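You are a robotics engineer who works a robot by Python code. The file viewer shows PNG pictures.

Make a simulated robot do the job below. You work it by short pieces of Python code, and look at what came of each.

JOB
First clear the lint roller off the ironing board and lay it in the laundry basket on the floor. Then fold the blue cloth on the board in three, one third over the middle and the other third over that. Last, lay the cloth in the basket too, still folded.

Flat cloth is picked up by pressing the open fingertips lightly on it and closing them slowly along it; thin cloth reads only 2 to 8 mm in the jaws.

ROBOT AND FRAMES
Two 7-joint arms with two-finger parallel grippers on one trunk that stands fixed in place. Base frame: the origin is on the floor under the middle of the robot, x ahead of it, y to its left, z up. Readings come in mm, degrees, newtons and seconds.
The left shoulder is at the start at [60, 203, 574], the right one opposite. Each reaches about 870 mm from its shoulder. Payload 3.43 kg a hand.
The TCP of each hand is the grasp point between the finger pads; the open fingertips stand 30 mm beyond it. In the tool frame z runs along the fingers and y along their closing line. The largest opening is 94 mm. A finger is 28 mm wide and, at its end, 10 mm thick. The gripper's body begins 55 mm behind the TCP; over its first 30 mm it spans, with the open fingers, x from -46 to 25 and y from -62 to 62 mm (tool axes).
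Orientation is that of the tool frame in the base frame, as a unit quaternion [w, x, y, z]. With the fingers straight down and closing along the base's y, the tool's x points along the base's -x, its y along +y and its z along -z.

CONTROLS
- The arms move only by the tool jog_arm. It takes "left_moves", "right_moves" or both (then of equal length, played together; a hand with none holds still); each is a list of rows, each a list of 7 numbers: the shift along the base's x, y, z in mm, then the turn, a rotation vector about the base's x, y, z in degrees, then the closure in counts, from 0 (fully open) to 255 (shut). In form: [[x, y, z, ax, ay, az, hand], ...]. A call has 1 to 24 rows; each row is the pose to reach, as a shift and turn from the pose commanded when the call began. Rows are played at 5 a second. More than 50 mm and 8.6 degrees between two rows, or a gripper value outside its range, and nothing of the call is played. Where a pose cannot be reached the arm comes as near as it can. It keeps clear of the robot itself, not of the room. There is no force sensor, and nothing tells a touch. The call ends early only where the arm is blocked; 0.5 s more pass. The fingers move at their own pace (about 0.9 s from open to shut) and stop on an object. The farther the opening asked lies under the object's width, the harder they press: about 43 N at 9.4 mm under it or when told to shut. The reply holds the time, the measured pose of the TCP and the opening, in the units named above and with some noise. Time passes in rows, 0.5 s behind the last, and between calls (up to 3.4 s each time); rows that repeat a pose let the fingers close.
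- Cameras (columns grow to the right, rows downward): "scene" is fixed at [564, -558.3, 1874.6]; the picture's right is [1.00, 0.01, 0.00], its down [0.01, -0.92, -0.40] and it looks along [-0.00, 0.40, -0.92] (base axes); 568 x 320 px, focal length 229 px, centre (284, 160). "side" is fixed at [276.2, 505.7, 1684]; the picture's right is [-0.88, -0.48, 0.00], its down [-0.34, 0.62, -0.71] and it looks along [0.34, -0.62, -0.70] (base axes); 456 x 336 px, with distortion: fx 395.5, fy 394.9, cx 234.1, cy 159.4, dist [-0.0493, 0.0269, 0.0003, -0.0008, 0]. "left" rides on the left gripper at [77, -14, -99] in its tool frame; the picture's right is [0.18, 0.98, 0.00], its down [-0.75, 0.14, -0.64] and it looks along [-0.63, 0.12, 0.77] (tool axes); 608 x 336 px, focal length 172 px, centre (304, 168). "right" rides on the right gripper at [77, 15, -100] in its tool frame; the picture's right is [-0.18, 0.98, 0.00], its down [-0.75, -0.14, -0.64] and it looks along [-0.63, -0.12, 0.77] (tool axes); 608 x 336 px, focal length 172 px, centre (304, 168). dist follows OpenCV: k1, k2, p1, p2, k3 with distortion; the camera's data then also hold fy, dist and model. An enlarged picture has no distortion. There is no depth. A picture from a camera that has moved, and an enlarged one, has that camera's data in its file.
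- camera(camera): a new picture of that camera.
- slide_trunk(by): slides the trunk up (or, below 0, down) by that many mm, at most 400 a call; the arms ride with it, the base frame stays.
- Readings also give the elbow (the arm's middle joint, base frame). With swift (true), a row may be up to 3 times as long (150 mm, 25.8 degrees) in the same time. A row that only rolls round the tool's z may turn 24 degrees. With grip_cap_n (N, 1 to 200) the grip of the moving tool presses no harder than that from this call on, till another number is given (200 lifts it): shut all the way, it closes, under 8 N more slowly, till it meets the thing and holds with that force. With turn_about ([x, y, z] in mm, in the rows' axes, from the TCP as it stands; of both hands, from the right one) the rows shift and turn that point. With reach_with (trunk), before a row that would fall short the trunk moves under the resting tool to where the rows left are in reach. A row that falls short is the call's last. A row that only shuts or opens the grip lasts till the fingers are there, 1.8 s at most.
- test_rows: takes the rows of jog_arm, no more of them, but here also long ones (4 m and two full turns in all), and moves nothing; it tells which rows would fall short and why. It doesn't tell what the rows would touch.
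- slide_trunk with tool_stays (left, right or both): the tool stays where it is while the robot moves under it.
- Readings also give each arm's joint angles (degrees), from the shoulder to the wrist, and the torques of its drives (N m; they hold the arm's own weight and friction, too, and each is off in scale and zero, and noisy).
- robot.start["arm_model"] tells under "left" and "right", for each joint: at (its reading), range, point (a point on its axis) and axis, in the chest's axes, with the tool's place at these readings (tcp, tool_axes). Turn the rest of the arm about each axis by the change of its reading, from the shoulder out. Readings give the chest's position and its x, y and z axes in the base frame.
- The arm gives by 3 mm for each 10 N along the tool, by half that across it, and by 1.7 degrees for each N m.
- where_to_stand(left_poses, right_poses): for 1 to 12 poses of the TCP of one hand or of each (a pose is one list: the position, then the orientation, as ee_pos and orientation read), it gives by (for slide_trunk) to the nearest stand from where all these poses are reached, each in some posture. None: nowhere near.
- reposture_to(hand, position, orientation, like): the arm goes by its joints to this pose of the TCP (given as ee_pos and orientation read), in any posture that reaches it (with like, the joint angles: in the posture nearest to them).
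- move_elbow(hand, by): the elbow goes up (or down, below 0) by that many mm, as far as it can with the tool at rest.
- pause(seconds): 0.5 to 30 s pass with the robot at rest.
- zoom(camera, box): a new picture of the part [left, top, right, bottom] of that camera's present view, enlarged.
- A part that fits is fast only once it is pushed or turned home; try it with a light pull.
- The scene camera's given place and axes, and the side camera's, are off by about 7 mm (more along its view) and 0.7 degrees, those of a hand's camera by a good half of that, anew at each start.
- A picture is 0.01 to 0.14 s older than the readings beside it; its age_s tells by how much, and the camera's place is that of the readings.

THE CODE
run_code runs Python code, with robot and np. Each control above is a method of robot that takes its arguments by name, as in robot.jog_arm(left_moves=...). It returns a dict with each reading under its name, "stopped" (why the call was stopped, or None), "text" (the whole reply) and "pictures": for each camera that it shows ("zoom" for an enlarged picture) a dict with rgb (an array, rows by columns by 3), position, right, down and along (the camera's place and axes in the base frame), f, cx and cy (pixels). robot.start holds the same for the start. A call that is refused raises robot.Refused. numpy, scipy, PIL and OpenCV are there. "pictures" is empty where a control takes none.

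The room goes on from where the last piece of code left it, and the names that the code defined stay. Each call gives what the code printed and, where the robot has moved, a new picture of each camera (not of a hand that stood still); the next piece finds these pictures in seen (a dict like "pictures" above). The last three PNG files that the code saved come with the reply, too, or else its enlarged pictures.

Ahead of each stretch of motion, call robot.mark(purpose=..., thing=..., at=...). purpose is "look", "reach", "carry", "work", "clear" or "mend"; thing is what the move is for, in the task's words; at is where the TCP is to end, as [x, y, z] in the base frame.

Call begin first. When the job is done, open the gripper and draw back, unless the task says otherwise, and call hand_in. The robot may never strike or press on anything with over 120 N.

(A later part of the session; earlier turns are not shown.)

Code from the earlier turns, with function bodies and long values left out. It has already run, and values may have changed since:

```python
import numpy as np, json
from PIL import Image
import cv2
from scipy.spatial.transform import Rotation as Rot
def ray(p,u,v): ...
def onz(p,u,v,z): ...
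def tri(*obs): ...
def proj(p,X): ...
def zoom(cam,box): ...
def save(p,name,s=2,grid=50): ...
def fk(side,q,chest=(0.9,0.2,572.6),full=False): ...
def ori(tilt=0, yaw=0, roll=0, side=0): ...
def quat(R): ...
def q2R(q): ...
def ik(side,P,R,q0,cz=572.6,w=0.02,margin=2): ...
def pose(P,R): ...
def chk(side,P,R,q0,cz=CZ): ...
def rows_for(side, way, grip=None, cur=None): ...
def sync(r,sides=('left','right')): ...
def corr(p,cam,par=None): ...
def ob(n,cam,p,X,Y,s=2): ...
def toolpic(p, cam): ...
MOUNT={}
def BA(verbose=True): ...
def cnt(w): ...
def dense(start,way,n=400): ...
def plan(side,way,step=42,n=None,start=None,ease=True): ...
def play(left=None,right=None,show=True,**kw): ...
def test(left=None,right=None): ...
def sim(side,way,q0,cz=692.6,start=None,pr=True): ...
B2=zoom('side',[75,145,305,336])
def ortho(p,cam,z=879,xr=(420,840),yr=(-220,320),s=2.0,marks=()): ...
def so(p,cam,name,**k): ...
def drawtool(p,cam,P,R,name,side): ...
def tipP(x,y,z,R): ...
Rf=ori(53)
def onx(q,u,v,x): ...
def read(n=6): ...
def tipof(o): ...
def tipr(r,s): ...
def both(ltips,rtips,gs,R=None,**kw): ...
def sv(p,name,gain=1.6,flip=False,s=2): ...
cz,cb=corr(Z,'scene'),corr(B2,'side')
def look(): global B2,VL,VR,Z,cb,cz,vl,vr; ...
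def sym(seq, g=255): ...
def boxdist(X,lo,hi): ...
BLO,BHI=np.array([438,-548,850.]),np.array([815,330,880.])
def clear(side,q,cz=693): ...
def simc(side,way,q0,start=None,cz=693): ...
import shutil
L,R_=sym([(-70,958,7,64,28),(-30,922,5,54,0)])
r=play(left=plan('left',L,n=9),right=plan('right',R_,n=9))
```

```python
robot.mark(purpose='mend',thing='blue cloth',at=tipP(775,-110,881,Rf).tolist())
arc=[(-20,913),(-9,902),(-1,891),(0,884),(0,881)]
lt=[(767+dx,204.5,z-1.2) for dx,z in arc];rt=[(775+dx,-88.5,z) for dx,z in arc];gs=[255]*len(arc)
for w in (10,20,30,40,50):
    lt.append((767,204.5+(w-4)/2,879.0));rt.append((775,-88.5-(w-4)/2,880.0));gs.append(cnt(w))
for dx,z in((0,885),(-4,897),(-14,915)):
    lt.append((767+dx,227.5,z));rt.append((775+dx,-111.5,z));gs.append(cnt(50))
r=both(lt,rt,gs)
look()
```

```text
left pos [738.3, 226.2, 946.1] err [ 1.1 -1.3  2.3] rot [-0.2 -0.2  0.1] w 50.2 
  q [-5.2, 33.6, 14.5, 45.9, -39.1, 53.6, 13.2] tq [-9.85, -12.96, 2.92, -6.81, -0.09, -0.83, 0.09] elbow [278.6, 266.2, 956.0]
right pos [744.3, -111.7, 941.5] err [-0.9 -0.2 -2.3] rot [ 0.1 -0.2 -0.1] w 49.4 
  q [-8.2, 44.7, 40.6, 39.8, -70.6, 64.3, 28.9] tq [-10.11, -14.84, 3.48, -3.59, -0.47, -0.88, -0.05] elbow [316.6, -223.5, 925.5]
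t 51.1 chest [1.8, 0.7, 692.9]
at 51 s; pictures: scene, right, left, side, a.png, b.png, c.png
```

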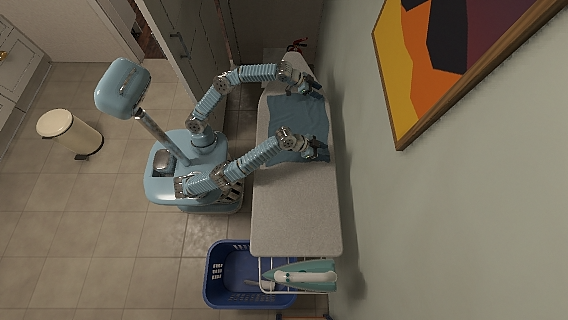

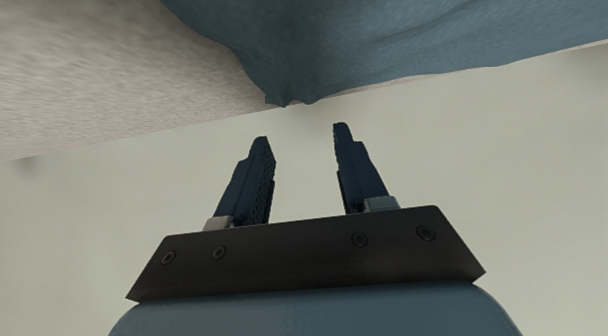

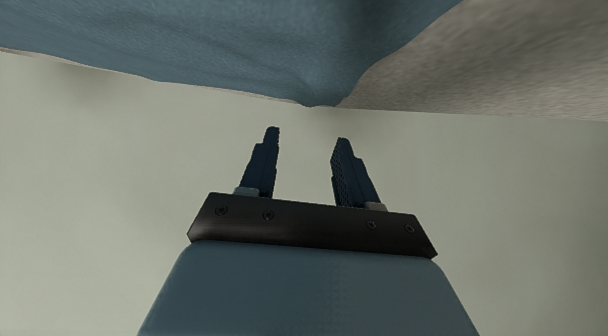

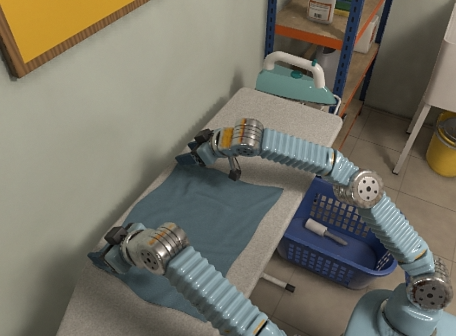

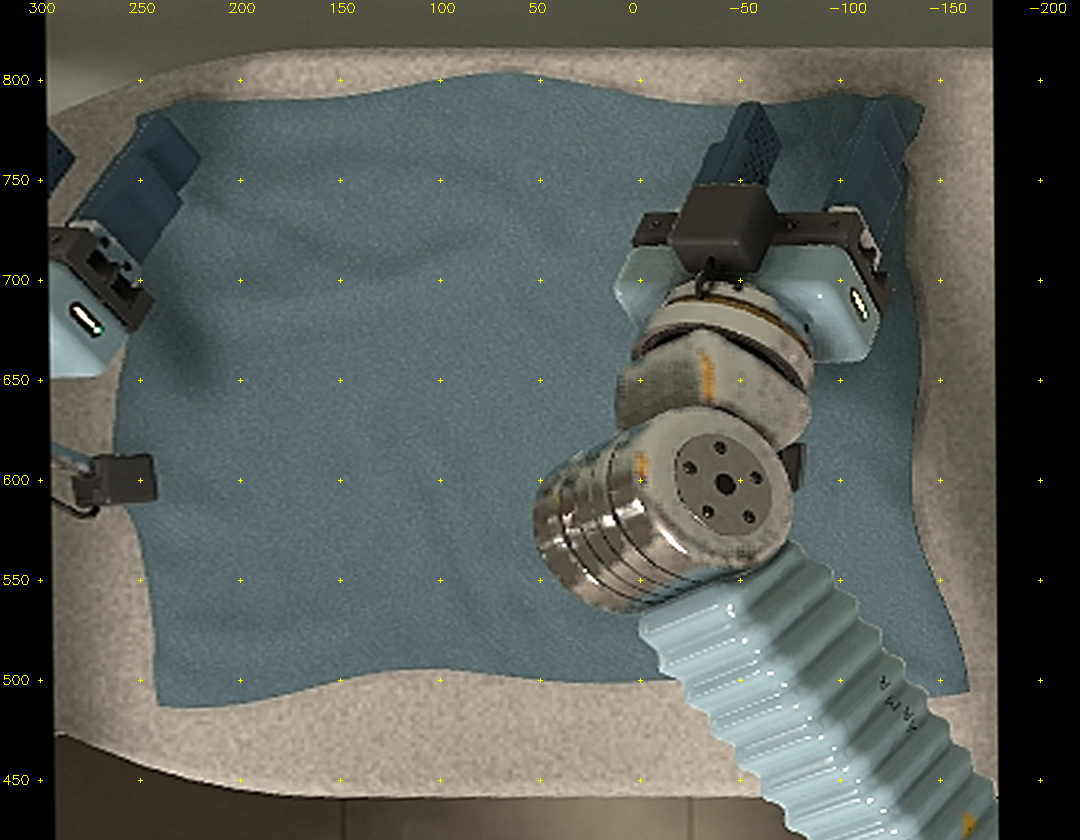

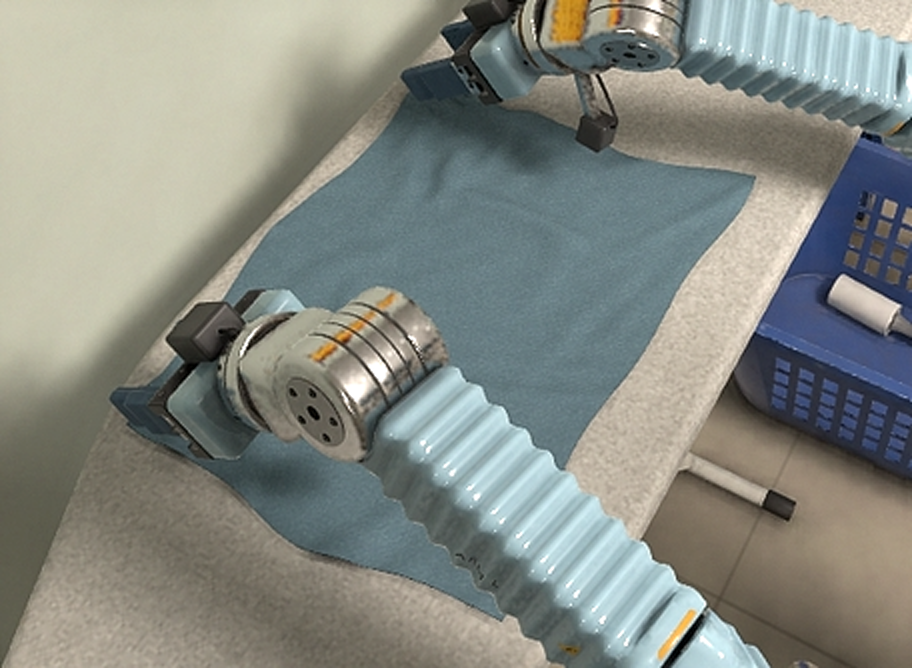

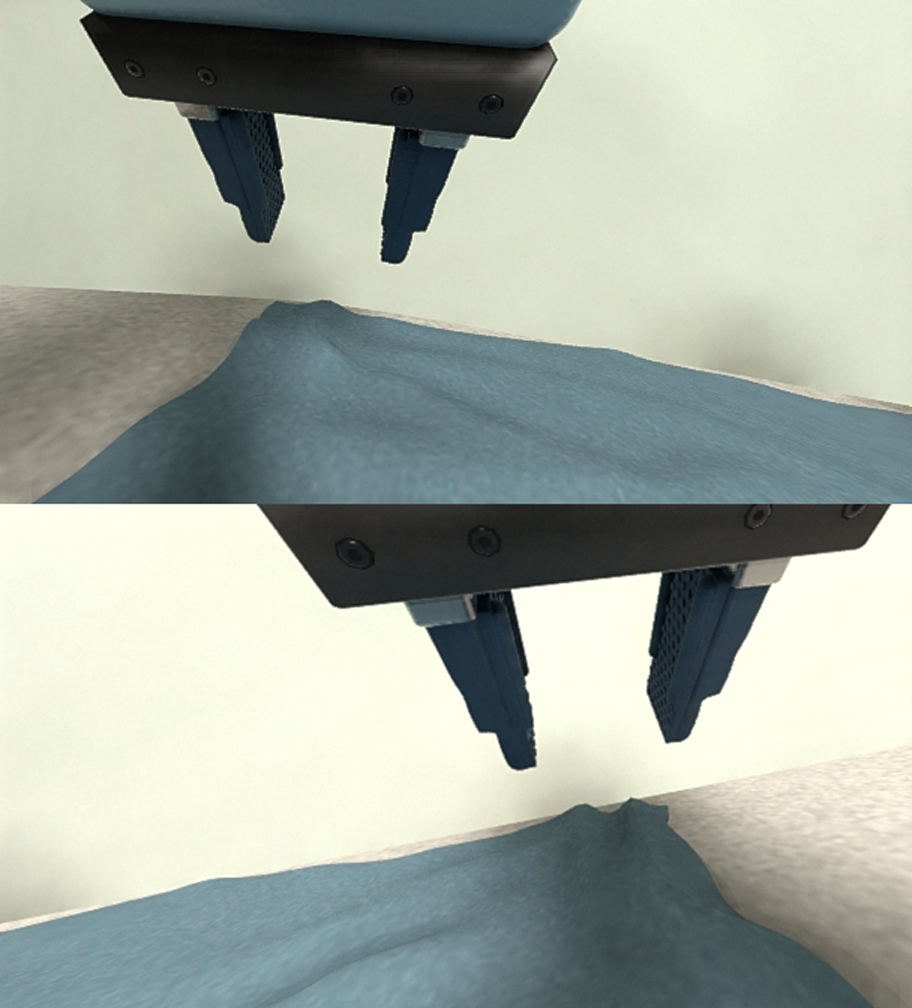

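```python
def ctr(x,y,z,R): # pose whose fingertip end centre is at x,y and whose lowest corner is at z
    return np.array([x,y,z+13.5*abs(R[2,0])],float)-30*R[:,2]
for lean in (0,15):
    a,b=ori(lean,-90),ori(lean,90)
    pts=[(508,0,905),(508,0,880),(523,0,880),(395,-25,897),(425,-25,930),(460,-25,937),(495,-25,922),(518,-25,890),(545,-25,900)]
    wl=[(ctr(620,226,945,ori(30,-42)),ori(30,-42),0)]+[(ctr(x-4,224+dy,z,a),a,0) for x,dy,z in pts]
    wr=[(ctr(625,-125,945,ori(30,42)),ori(30,42),0)]+[(ctr(x,-140+dy,z,b),b,0) for x,dy,z in pts]
    print(lean);test(left=wl,right=wr)
    for s,w in(('left',wl),('right',wr)):
        o=simc(s,w,r[s+'_joint angles']);print(np.abs(np.array(o)).max(0).round())
```

```text
0
left hand would fall short: row 1 (row 1: the arm is stretched; short by 8.0 mm and 3.0 degrees; another posture of the arm reaches the last pose; with reach_with the robot looks for a place from which the rows are in reach)
right hand would fall short: row 10 (row 10: joint 6 at its end (1 is at the shoulder); short by 6.0 mm and 0.0 degrees; no clear posture reaches the last pose from here; it does with the tool turned by [0.0, -15.0, 0.0] degrees about the base axes; with reach_with the robot looks for a place from which the rows are in reach)
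left min clearance forearm/elbow/camera [112  76  67] at [5 5 0] of 22 end q [-31.  36. -35.  36.  -0. 114. -89.]
[ 31.  40.  35.  80.  34. 114.  89.]
right min clearance forearm/elbow/camera [82 73 67] at [0 0 0] of 22 end q [-33.  38. -34.  34.  -0. 114. -86.]
[ 39.  45.  55.  78.  65. 114.  86.]
15
left hand would fall short: row 1 (row 1: the arm is stretched; short by 8.0 mm and 3.0 degrees; another posture of the arm reaches the last pose; with reach_with the robot looks for a place from which the rows are in reach)
left min clearance forearm/elbow/camera [111  75  67] at [5 5 0] of 22 end q [-14.  32.  -6.  35.  -2. 114. -82.]
[ 14.  40.  32.  80.  34. 114.  82.]
right min clearance forearm/elbow/camera [81 71 67] at [0 0 0] of 22 end q [-12.  34.   8.  34. -10. 114. -75.]
[ 48.  43.  84.  80.  65. 114.  75.]
at 51 s; pictures: scene, side
```

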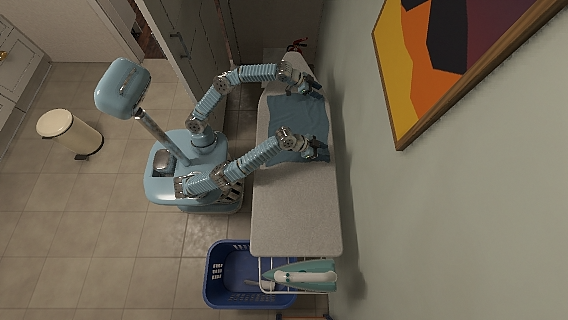

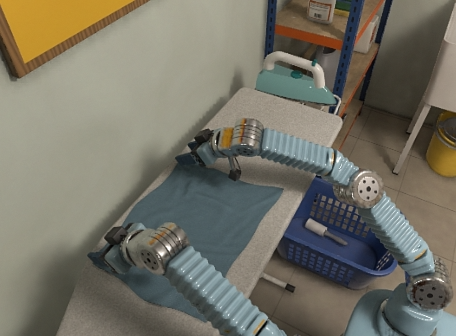

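```python
Ra,Rb_=ori(20,-90),ori(20,90)
pts=[(508,0,905),(508,0,880),(523,0,880),(395,-25,897),(425,-25,930),(460,-25,937),(495,-25,922),(518,-25,890),(545,-25,900)]
ml=(tipP(610,230,928,ori(38,-30)),ori(38,-30),cnt(42));mr=(tipP(615,-128,928,ori(38,30)),ori(38,30),cnt(42))
wl=[ml]+[(tipP(x-4,233+dy,z,Ra),Ra,cnt(32)) for x,dy,z in pts]
wr=[mr]+[(tipP(x,-145+dy,z,Rb_),Rb_,cnt(32)) for x,dy,z in pts]
t=robot.test_rows(left_moves=rows_for('left',wl),right_moves=rows_for('right',wr))['text'];print(t)
if t.startswith('every'):
    robot.mark(purpose='reach',thing='blue cloth',at=wr[2][0].tolist())
    r=play(left=plan('left',wl[:2],n=14),right=plan('right',wr[:2],n=14))
    Z=zoom('scene',[245,88,365,170]);so(Z,'scene','a.png',z=880)
    VL=zoom('left',[150,40,460,210]);VR=zoom('right',[150,40,460,210]);save(VL,'b.png');save(VR,'c.png');r6=r
```

```text
every row is in reach
left pos [504.4, 230.3, 939.5] err [ 0.4 -0.3  1.7] rot [-0.  -0.  -0.1] w 32.1 
  q [13.2, 24.6, 39.6, 48.5, -16.6, 111.2, -72.6] tq [-7.22, -10.59, 3.56, -4.83, 0.33, 0.03, 0.11] elbow [231.2, 322.1, 970.2]
right pos [508.0, -142.6, 938.0] err [ 0.  -0.   0.2] rot [0.3 0.1 0. ] w 31.9 
  q [15.3, 35.4, 72.7, 52.2, -36.3, 111.1, -51.3] tq [-8.09, -12.03, 4.41, -2.31, 0.15, -0.21, -0.06] elbow [270.8, -316.8, 940.7]
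t 54.8 chest [1.3, 0.6, 692.7]
at 55 s; pictures: scene, right, left, side, a.png, b.png, c.png
```

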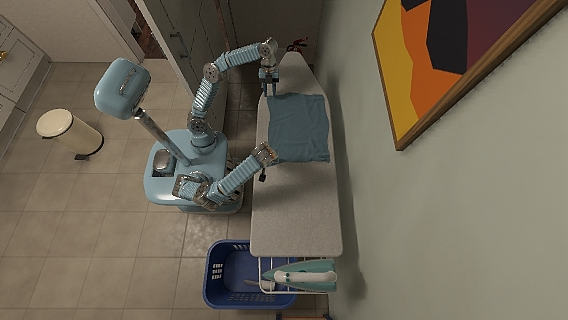

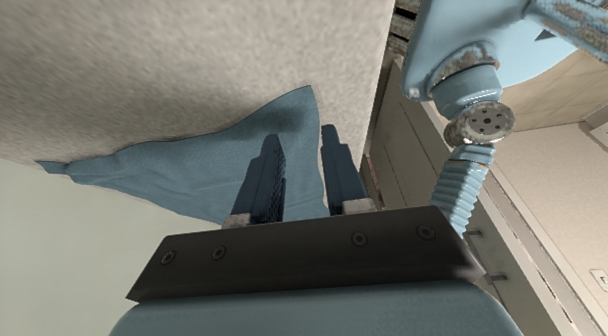

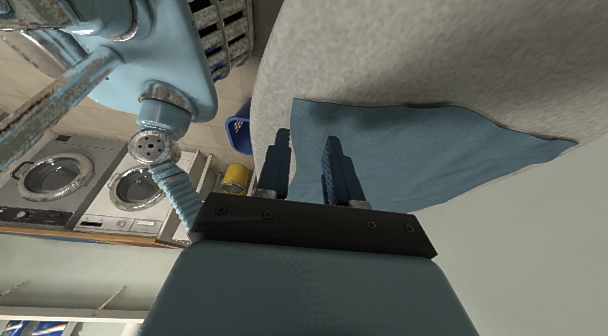

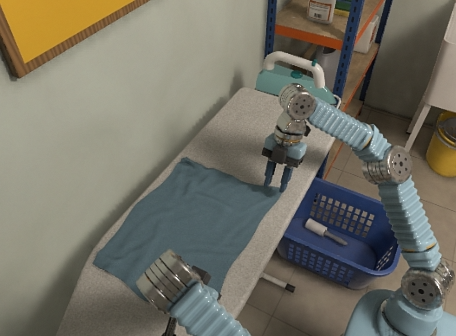

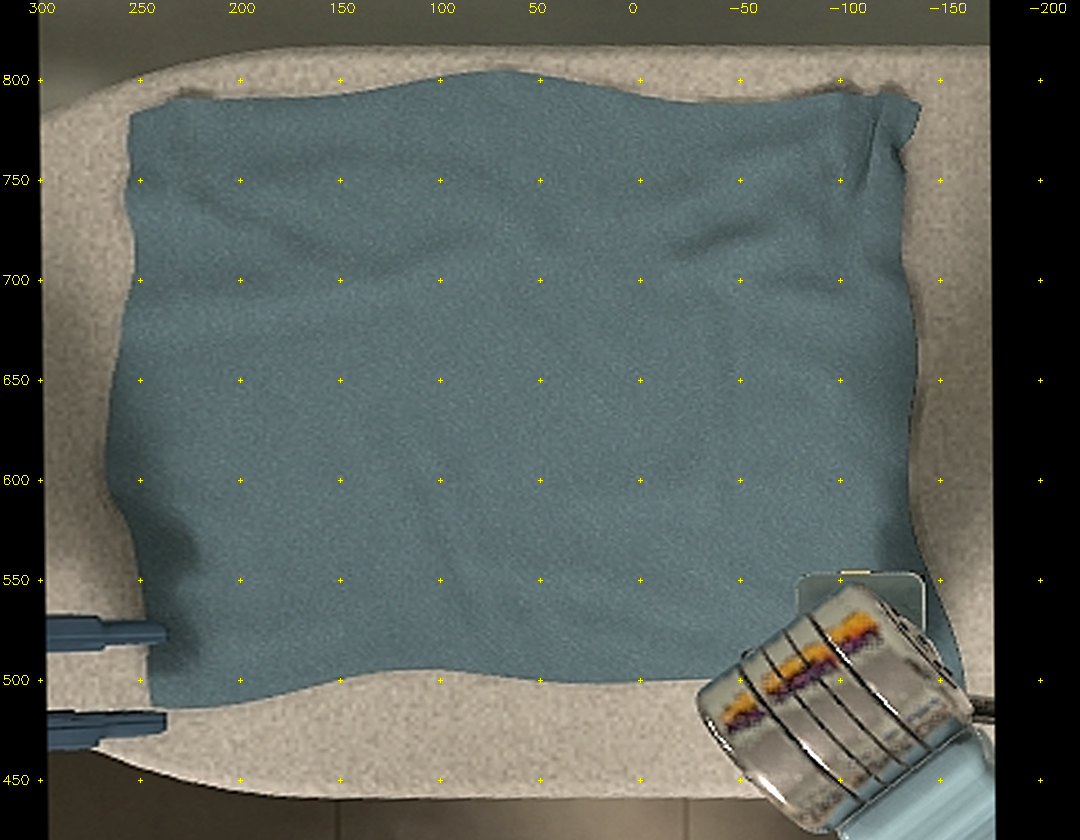

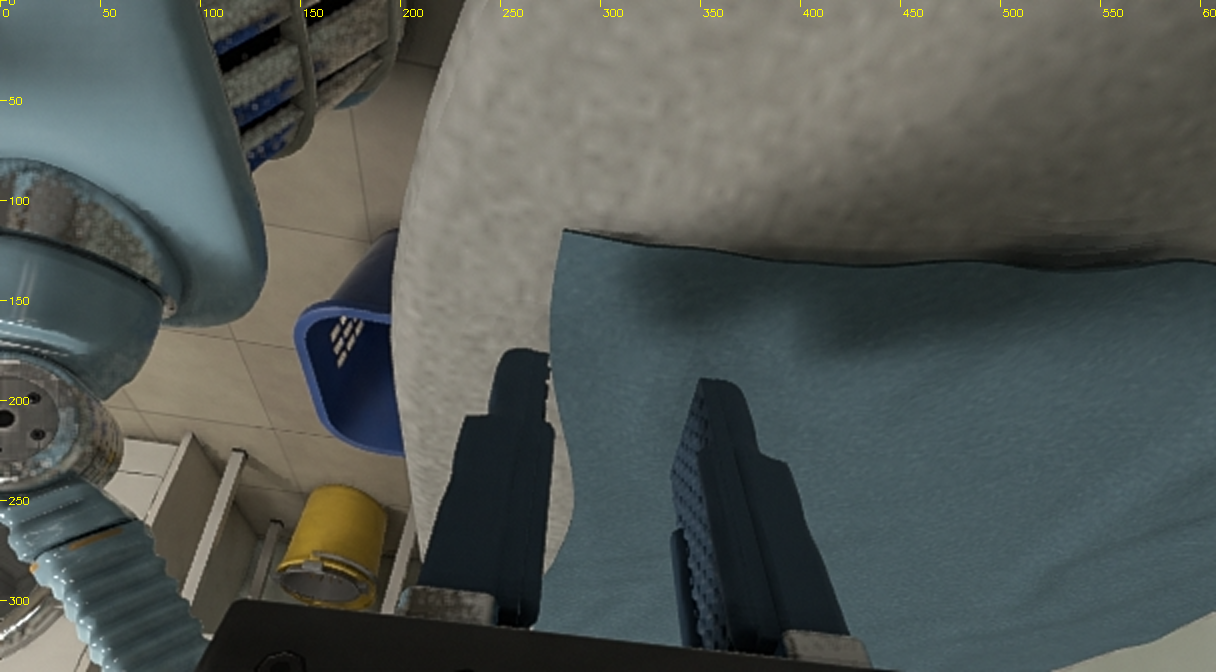

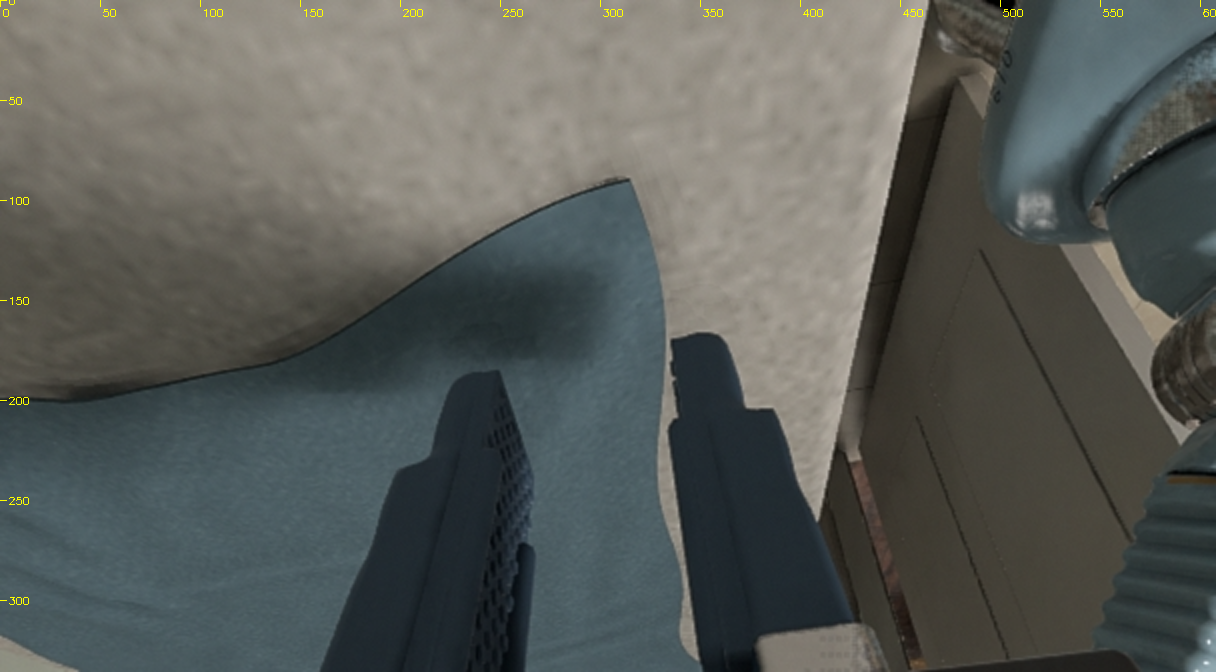

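```python
vl,vr=corr(VL,'left'),corr(VR,'right')
print('L',[onz(vl,X/2,Y/2,880) for X,Y in((564,230),(556,270),(551,310),(700,247),(800,263))])
print('R',[onz(vr,X/2,Y/2,880) for X,Y in((630,179),(648,230),(661,280),(665,330),(520,219),(420,278))])
for s in('left','right'): print(s,tipr(r6,s))
for s,v,X,Y,sg in(('left',vl,550,353,-1),('left',vl,701,379,1),('right',vr,671,339,1),('right',vr,498,371,-1)):
    W=tipr(r6,s)+q2R(r6[s+'_orientation'])[:,1]*sg*16;print(s,W,onz(v,X/2,Y/2,W[2]))
```

```text
L [array([487.6, 244.6, 880. ]), array([487. , 233.3, 880. ]), array([487.1, 220.6, 880. ]), array([518. , 246.6, 880. ]), array([541.1, 247.2, 880. ])]
R [array([ 494. , -162.3,  880. ]), array([ 492.1, -150.6,  880. ]), array([ 490.8, -137.3,  880. ]), array([ 491.4, -122.1,  880. ]), array([ 516. , -158.7,  880. ]), array([ 540. , -149.9,  880. ])]
left [504.4 232.7 906.7]
right [ 508.  -144.9  905.2]
left [488.4 232.7 906.7] [488.2 234.2 906.7]
left [520.4 232.7 906.7] [521.7 233.7 906.7]
right [ 492.  -144.9  905.2] [ 491.  -146.   905.2]
right [ 524.  -144.9  905.2] [ 524.4 -145.6  905.2]
at 55 s; pictures: none, as the robot has not moved
```

```python
def two(lt,rt,gs,Rl,Rr,**kw):
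    return play(left=[(tipP(*t,Rl),Rl,a) for t,a in zip(lt,gs)],right=[(tipP(*t,Rr),Rr,a) for t,a in zip(rt,gs)],**kw)
robot.mark(purpose='reach',thing='blue cloth',at=tipP(527,-145,879,Rb_).tolist())
g=cnt(32)
r=two([(507,234,893),(509,234,884),(509,234,879),(509,234,876.7)],[(511,-146,894),(513.5,-146,885),(513.5,-146,880.5),(513.5,-146,878)],[g]*4,Ra,Rb_)
print(tipr(r,'left'),tipr(r,'right'))
```

```text
left pos [509.3, 231.2, 914.1] err [ 0.3 -0.4  4.6] rot [-0.  -0.  -0.2] w 32.0 
  q [16.8, 23.0, 39.4, 56.0, -15.0, 105.2, -74.0] tq [-4.83, -8.25, 2.67, -3.38, 0.06, 0.21, 0.02] elbow [218.3, 328.7, 971.0]
right pos [513.1, -143.1, 915.0] err [-0.4  0.5  4.2] rot [0.3 0.1 0. ] w 31.9 
  q [19.6, 35.4, 73.1, 58.3, -35.1, 106.3, -51.4] tq [-7.13, -9.84, 3.2, -1.24, -0.12, -0.05, -0.1] elbow [268.1, -329.7, 937.9]
t 55.8 chest [1.0, -0.9, 694.0]
[509.3 233.6 881.3] [ 513.1 -145.4  882.2]
at 56 s; pictures: scene, right, left, side
```

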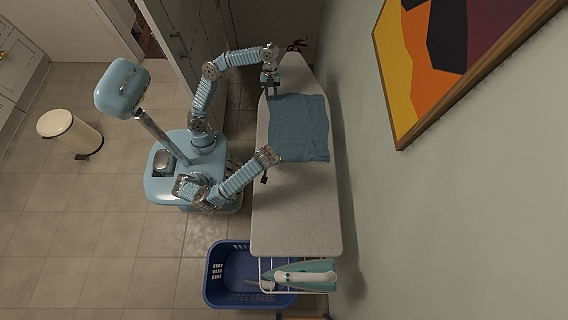

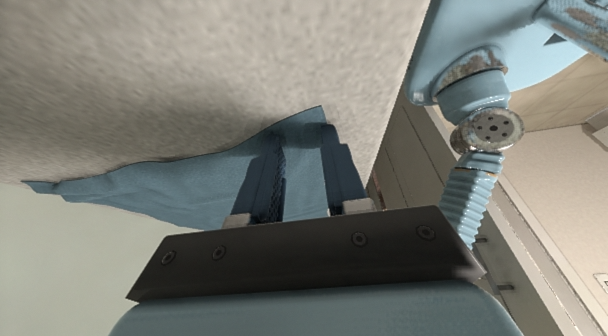

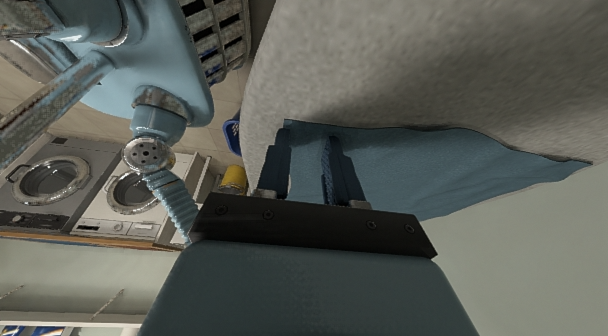

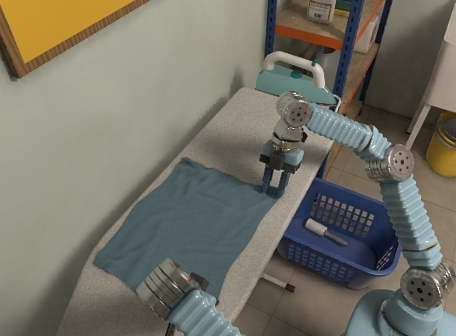

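```python
ws=[25.6,19.2,12.8,6.4,0,0]
r=two([(509,234,876.7)]*6,[(513.5,-146,878)]*6,[cnt(w) for w in ws],Ra,Rb_)
VL=zoom('left',[230,80,380,170]);VR=zoom('right',[230,80,380,170]);sv(VL,'b.png');sv(VR,'c.png')
```

```text
left pos [509.5, 232.4, 914.5] err [0.5 0.8 5. ] rot [-0.3  0.2 -0.4] w 2.0 
  q [16.8, 23.3, 39.4, 55.5, -14.7, 105.8, -74.1] tq [-4.77, -7.02, 2.2, -3.49, -0.23, -0.57, -0.01] elbow [221.3, 331.4, 971.5]
right pos [513.3, -143.3, 915.2] err [-0.2  0.3  4.4] rot [ 0.4 -0.3  0.1] w 3.1 
  q [19.6, 35.3, 73.1, 58.3, -35.1, 106.1, -51.7] tq [-5.99, -9.87, 3.2, -0.97, 0.07, 0.59, -0.02] elbow [268.1, -330.1, 938.7]
t 62.8 chest [0.6, -1.0, 693.8]
at 63 s; pictures: scene, right, left, side, b.png, c.png
```

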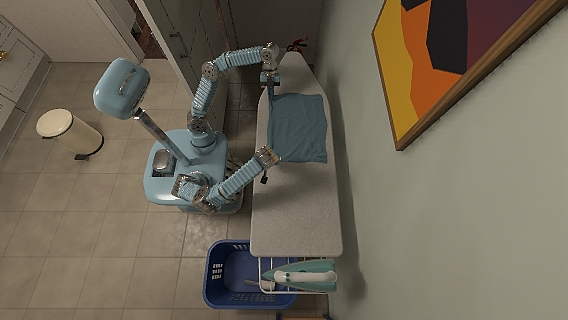

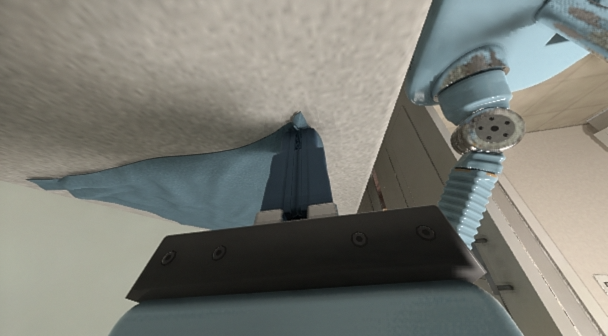

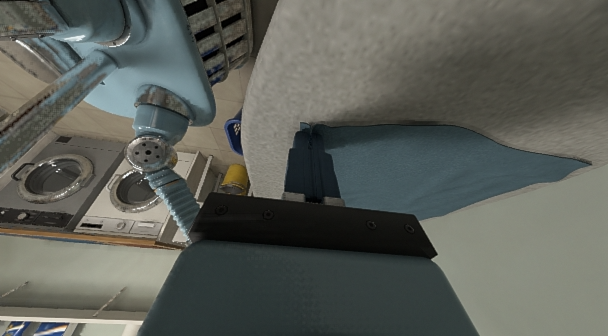

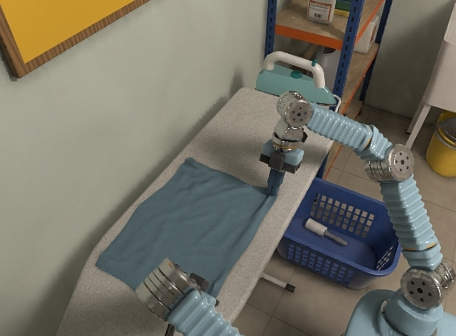

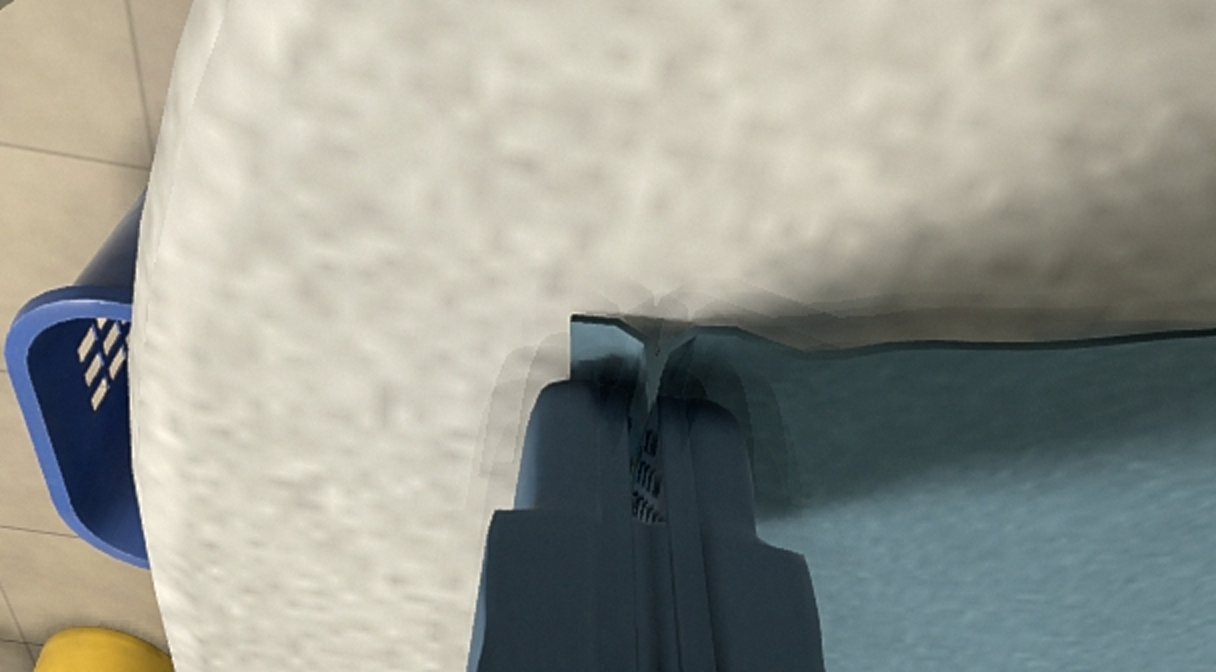

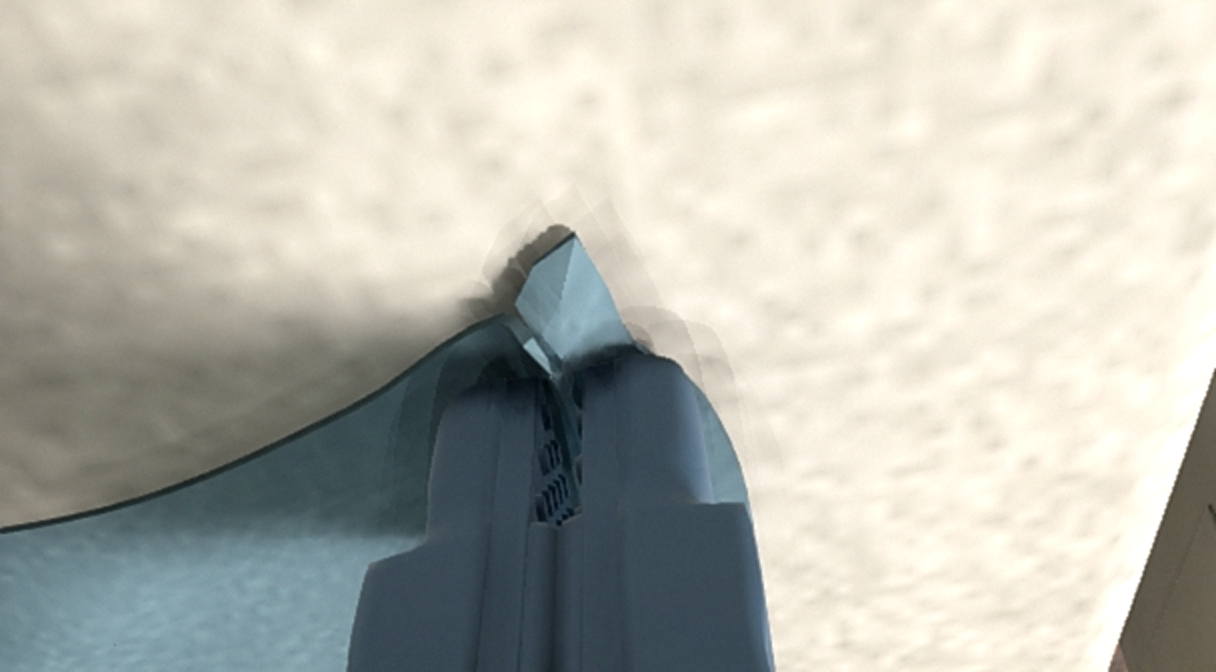

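```python
D=106
def nearpath(seq):
    lt=[(509+dx,234.7+dy,z-1.5) for dx,dy,z in seq];rt=[(513.5+dx,-146.3+dy,z) for dx,dy,z in seq];return lt,rt
f0=-D+58
seq=[(-2,0,886),(-14,-3,893),(-36,-8,896),(-62,-14,896),(-86,-20,896),(-102,-24,897),(-D,-25,900),(f0-50,-25,912),(f0-36,-25,925),(f0-16,-25,934),(f0+6,-25,934),(f0+24,-25,927),(f0+36,-25,917)]
lt,rt=nearpath(seq)
test(left=[(tipP(*t,Ra),Ra,255) for t in lt],right=[(tipP(*t,Rb_),Rb_,255) for t in rt])
robot.mark(purpose='work',thing='blue cloth',at=tipP(521,-171,890,Rb_).tolist())
r=two(lt,rt,[255]*len(seq),Ra,Rb_)
def look(zp=884):
    global Z,B2,VL,VR,cz,cb,vl,vr
    Z=zoom('scene',[235,88,355,180]);B2=zoom('side',[100,135,325,336]);VL=zoom('left',[120,0,500,210]);VR=zoom('right',[110,0,490,210])
    cz,cb=corr(Z,'scene'),corr(B2,'side');vl,vr=corr(VL,'left'),corr(VR,'right')
    k=dict(z=zp,xr=(400,720),yr=(-240,300));Image.fromarray(np.vstack([ortho(Z,'scene',**k),ortho(B2,'side',**k)])).save('a.png');sv(B2,'b.png',1.3)
    im=np.vstack([np.clip(V['rgb'].astype(float)*1.4,0,255).astype('u1')[::-1,::-1] for V in(VL,VR)]);Image.fromarray(cv2.resize(im,None,fx=1.5,fy=1.5,interpolation=cv2.INTER_CUBIC)).save('c.png')
look()
```

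```text
every row is in reach
left pos [498.4, 208.4, 949.9] err [1.4 1.1 1.6] rot [-0.2  0.1 -0.3] w 2.0 
  q [11.1, 24.3, 40.8, 49.1, -16.4, 111.3, -69.2] tq [-5.81, -10.49, 3.36, -4.68, 0.22, 0.06, 0.04] elbow [228.1, 314.7, 973.5]
right pos [501.7, -169.8, 949.1] err [ 0.2 -0.9 -0.7] rot [0.1 0.2 0.2] w 2.7 
  q [16.4, 33.9, 71.6, 49.3, -35.3, 114.2, -54.6] tq [-7.78, -12.77, 3.97, -2.6, 0.0, -0.13, -0.03] elbow [263.0, -320.8, 944.9]
t 65.9 chest [1.4, -1.0, 694.3]
at 66 s; pictures: scene, right, left, side, a.png, b.png, c.png
```

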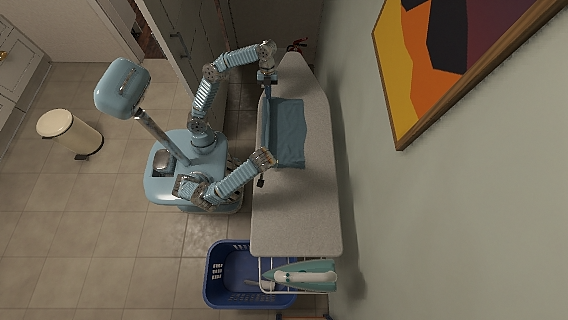

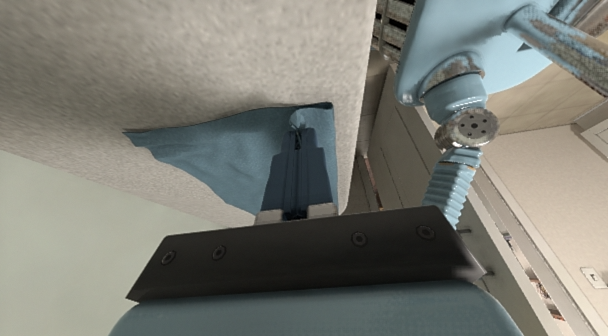

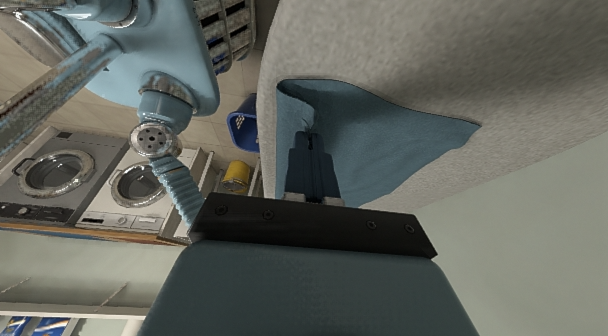

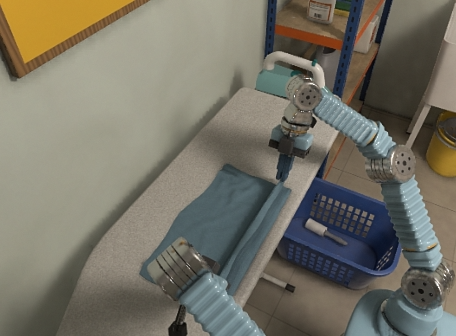

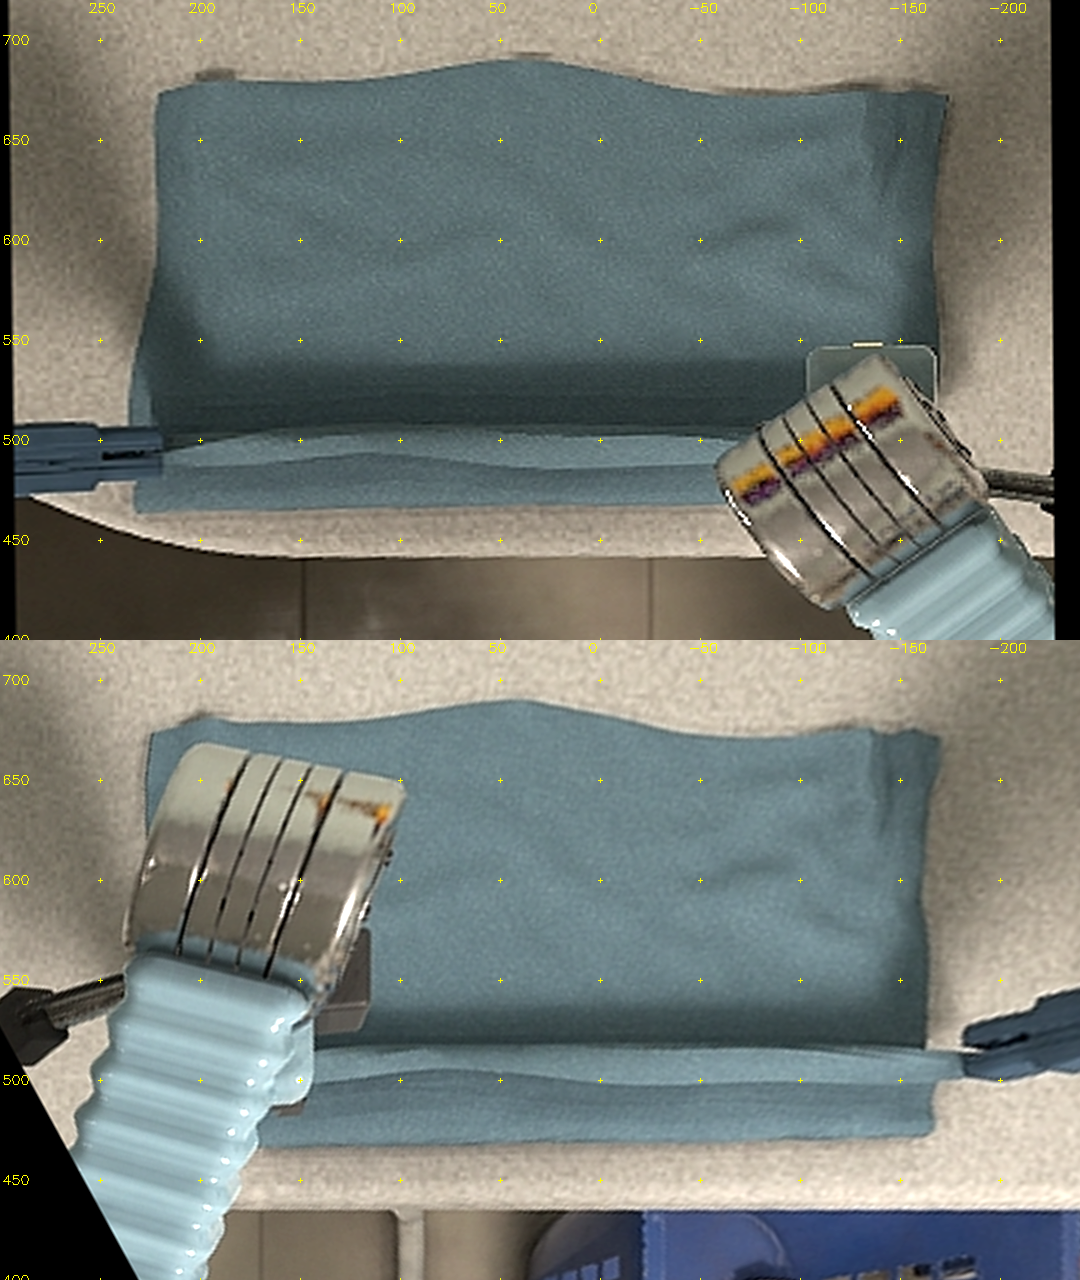

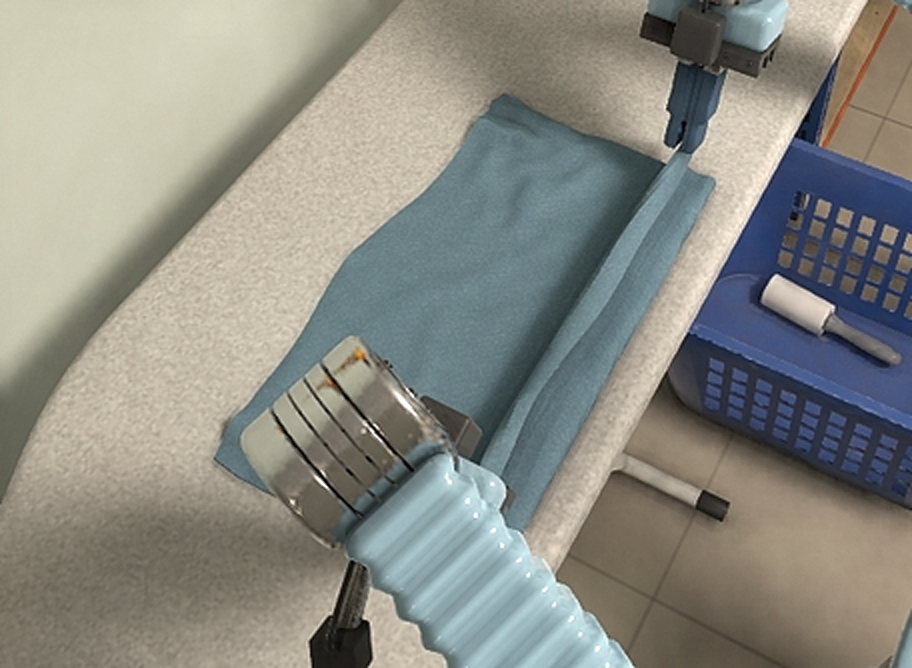

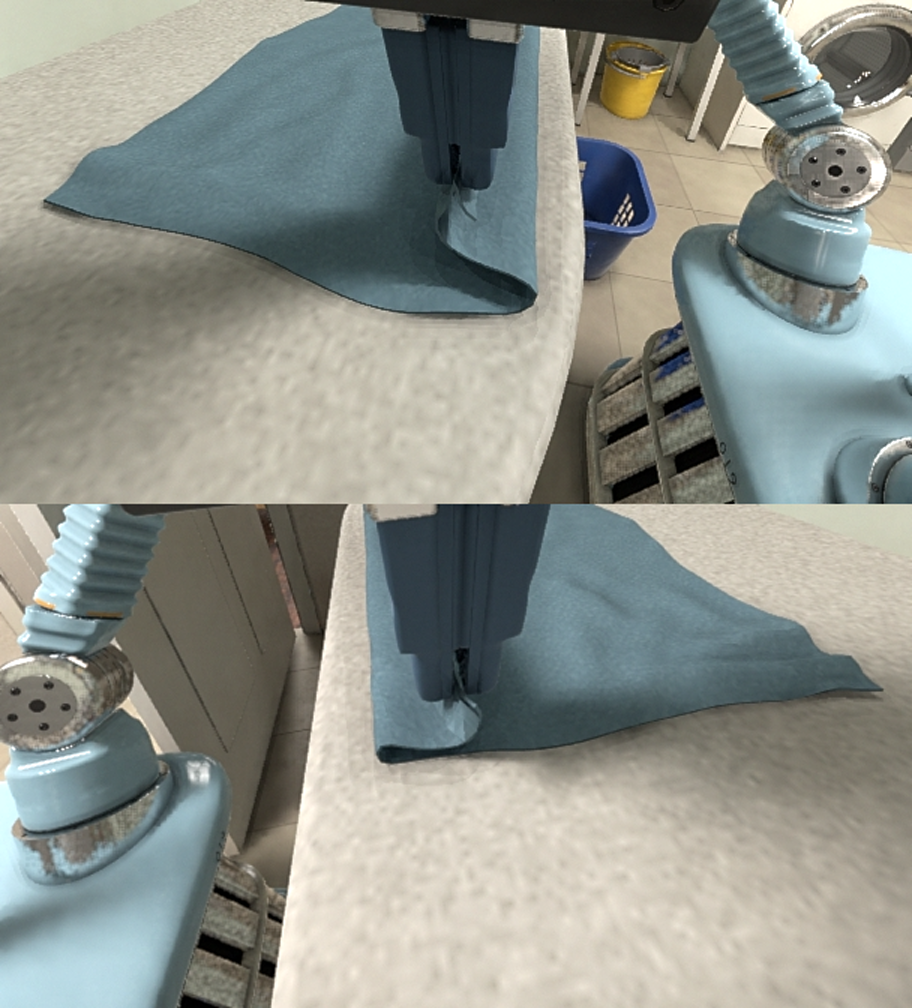

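```python
def fwd(R,phi): return Rot.from_euler('y',-phi,degrees=True).as_matrix()@R
def mk(seq,yl,yr,Rl,Rr,dl=0):
    # seq rows: x,z,phi,w
    L=[(tipP(x+dl,yl,z-1.5,fwd(Rl,p)),fwd(Rl,p),cnt(w)) for x,z,p,w in seq];R_=[(tipP(x,yr,z+0.3,fwd(Rr,p)),fwd(Rr,p),cnt(w)) for x,z,p,w in seq];return L,R_
seq=[(511,908,0,0),(520,899,0,0),(526,892,0,0),(528,889,0,0),(532,889,1,10),(537,889,2,19),(541,889,3,27)]
L,R_=mk(seq,209.7,-171.3,Ra,Rb_);test(left=L,right=R_)
r=play(left=L,right=R_);look()
```

```text
every row is in reach
left pos [540.3, 206.2, 921.5] err [ 1.  -1.1  1.2] rot [ 0.1  0.  -0. ] w 27.4 
  q [11.7, 29.5, 43.4, 47.1, -22.2, 106.6, -70.9] tq [-7.71, -11.42, 3.94, -4.37, 0.37, -0.09, 0.09] elbow [252.7, 313.3, 959.4]
right pos [541.0, -169.0, 921.5] err [ 1.7 -0.1 -0.6] rot [0.  0.2 0.1] w 26.4 
  q [16.2, 36.9, 69.5, 49.3, -38.8, 108.8, -58.3] tq [-7.64, -13.24, 4.94, -2.1, 0.28, -0.36, -0.07] elbow [276.3, -321.7, 937.6]
t 67.8 chest [2.6, 0.4, 693.9]
at 68 s; pictures: scene, right, left, side, a.png, b.png, c.png
```

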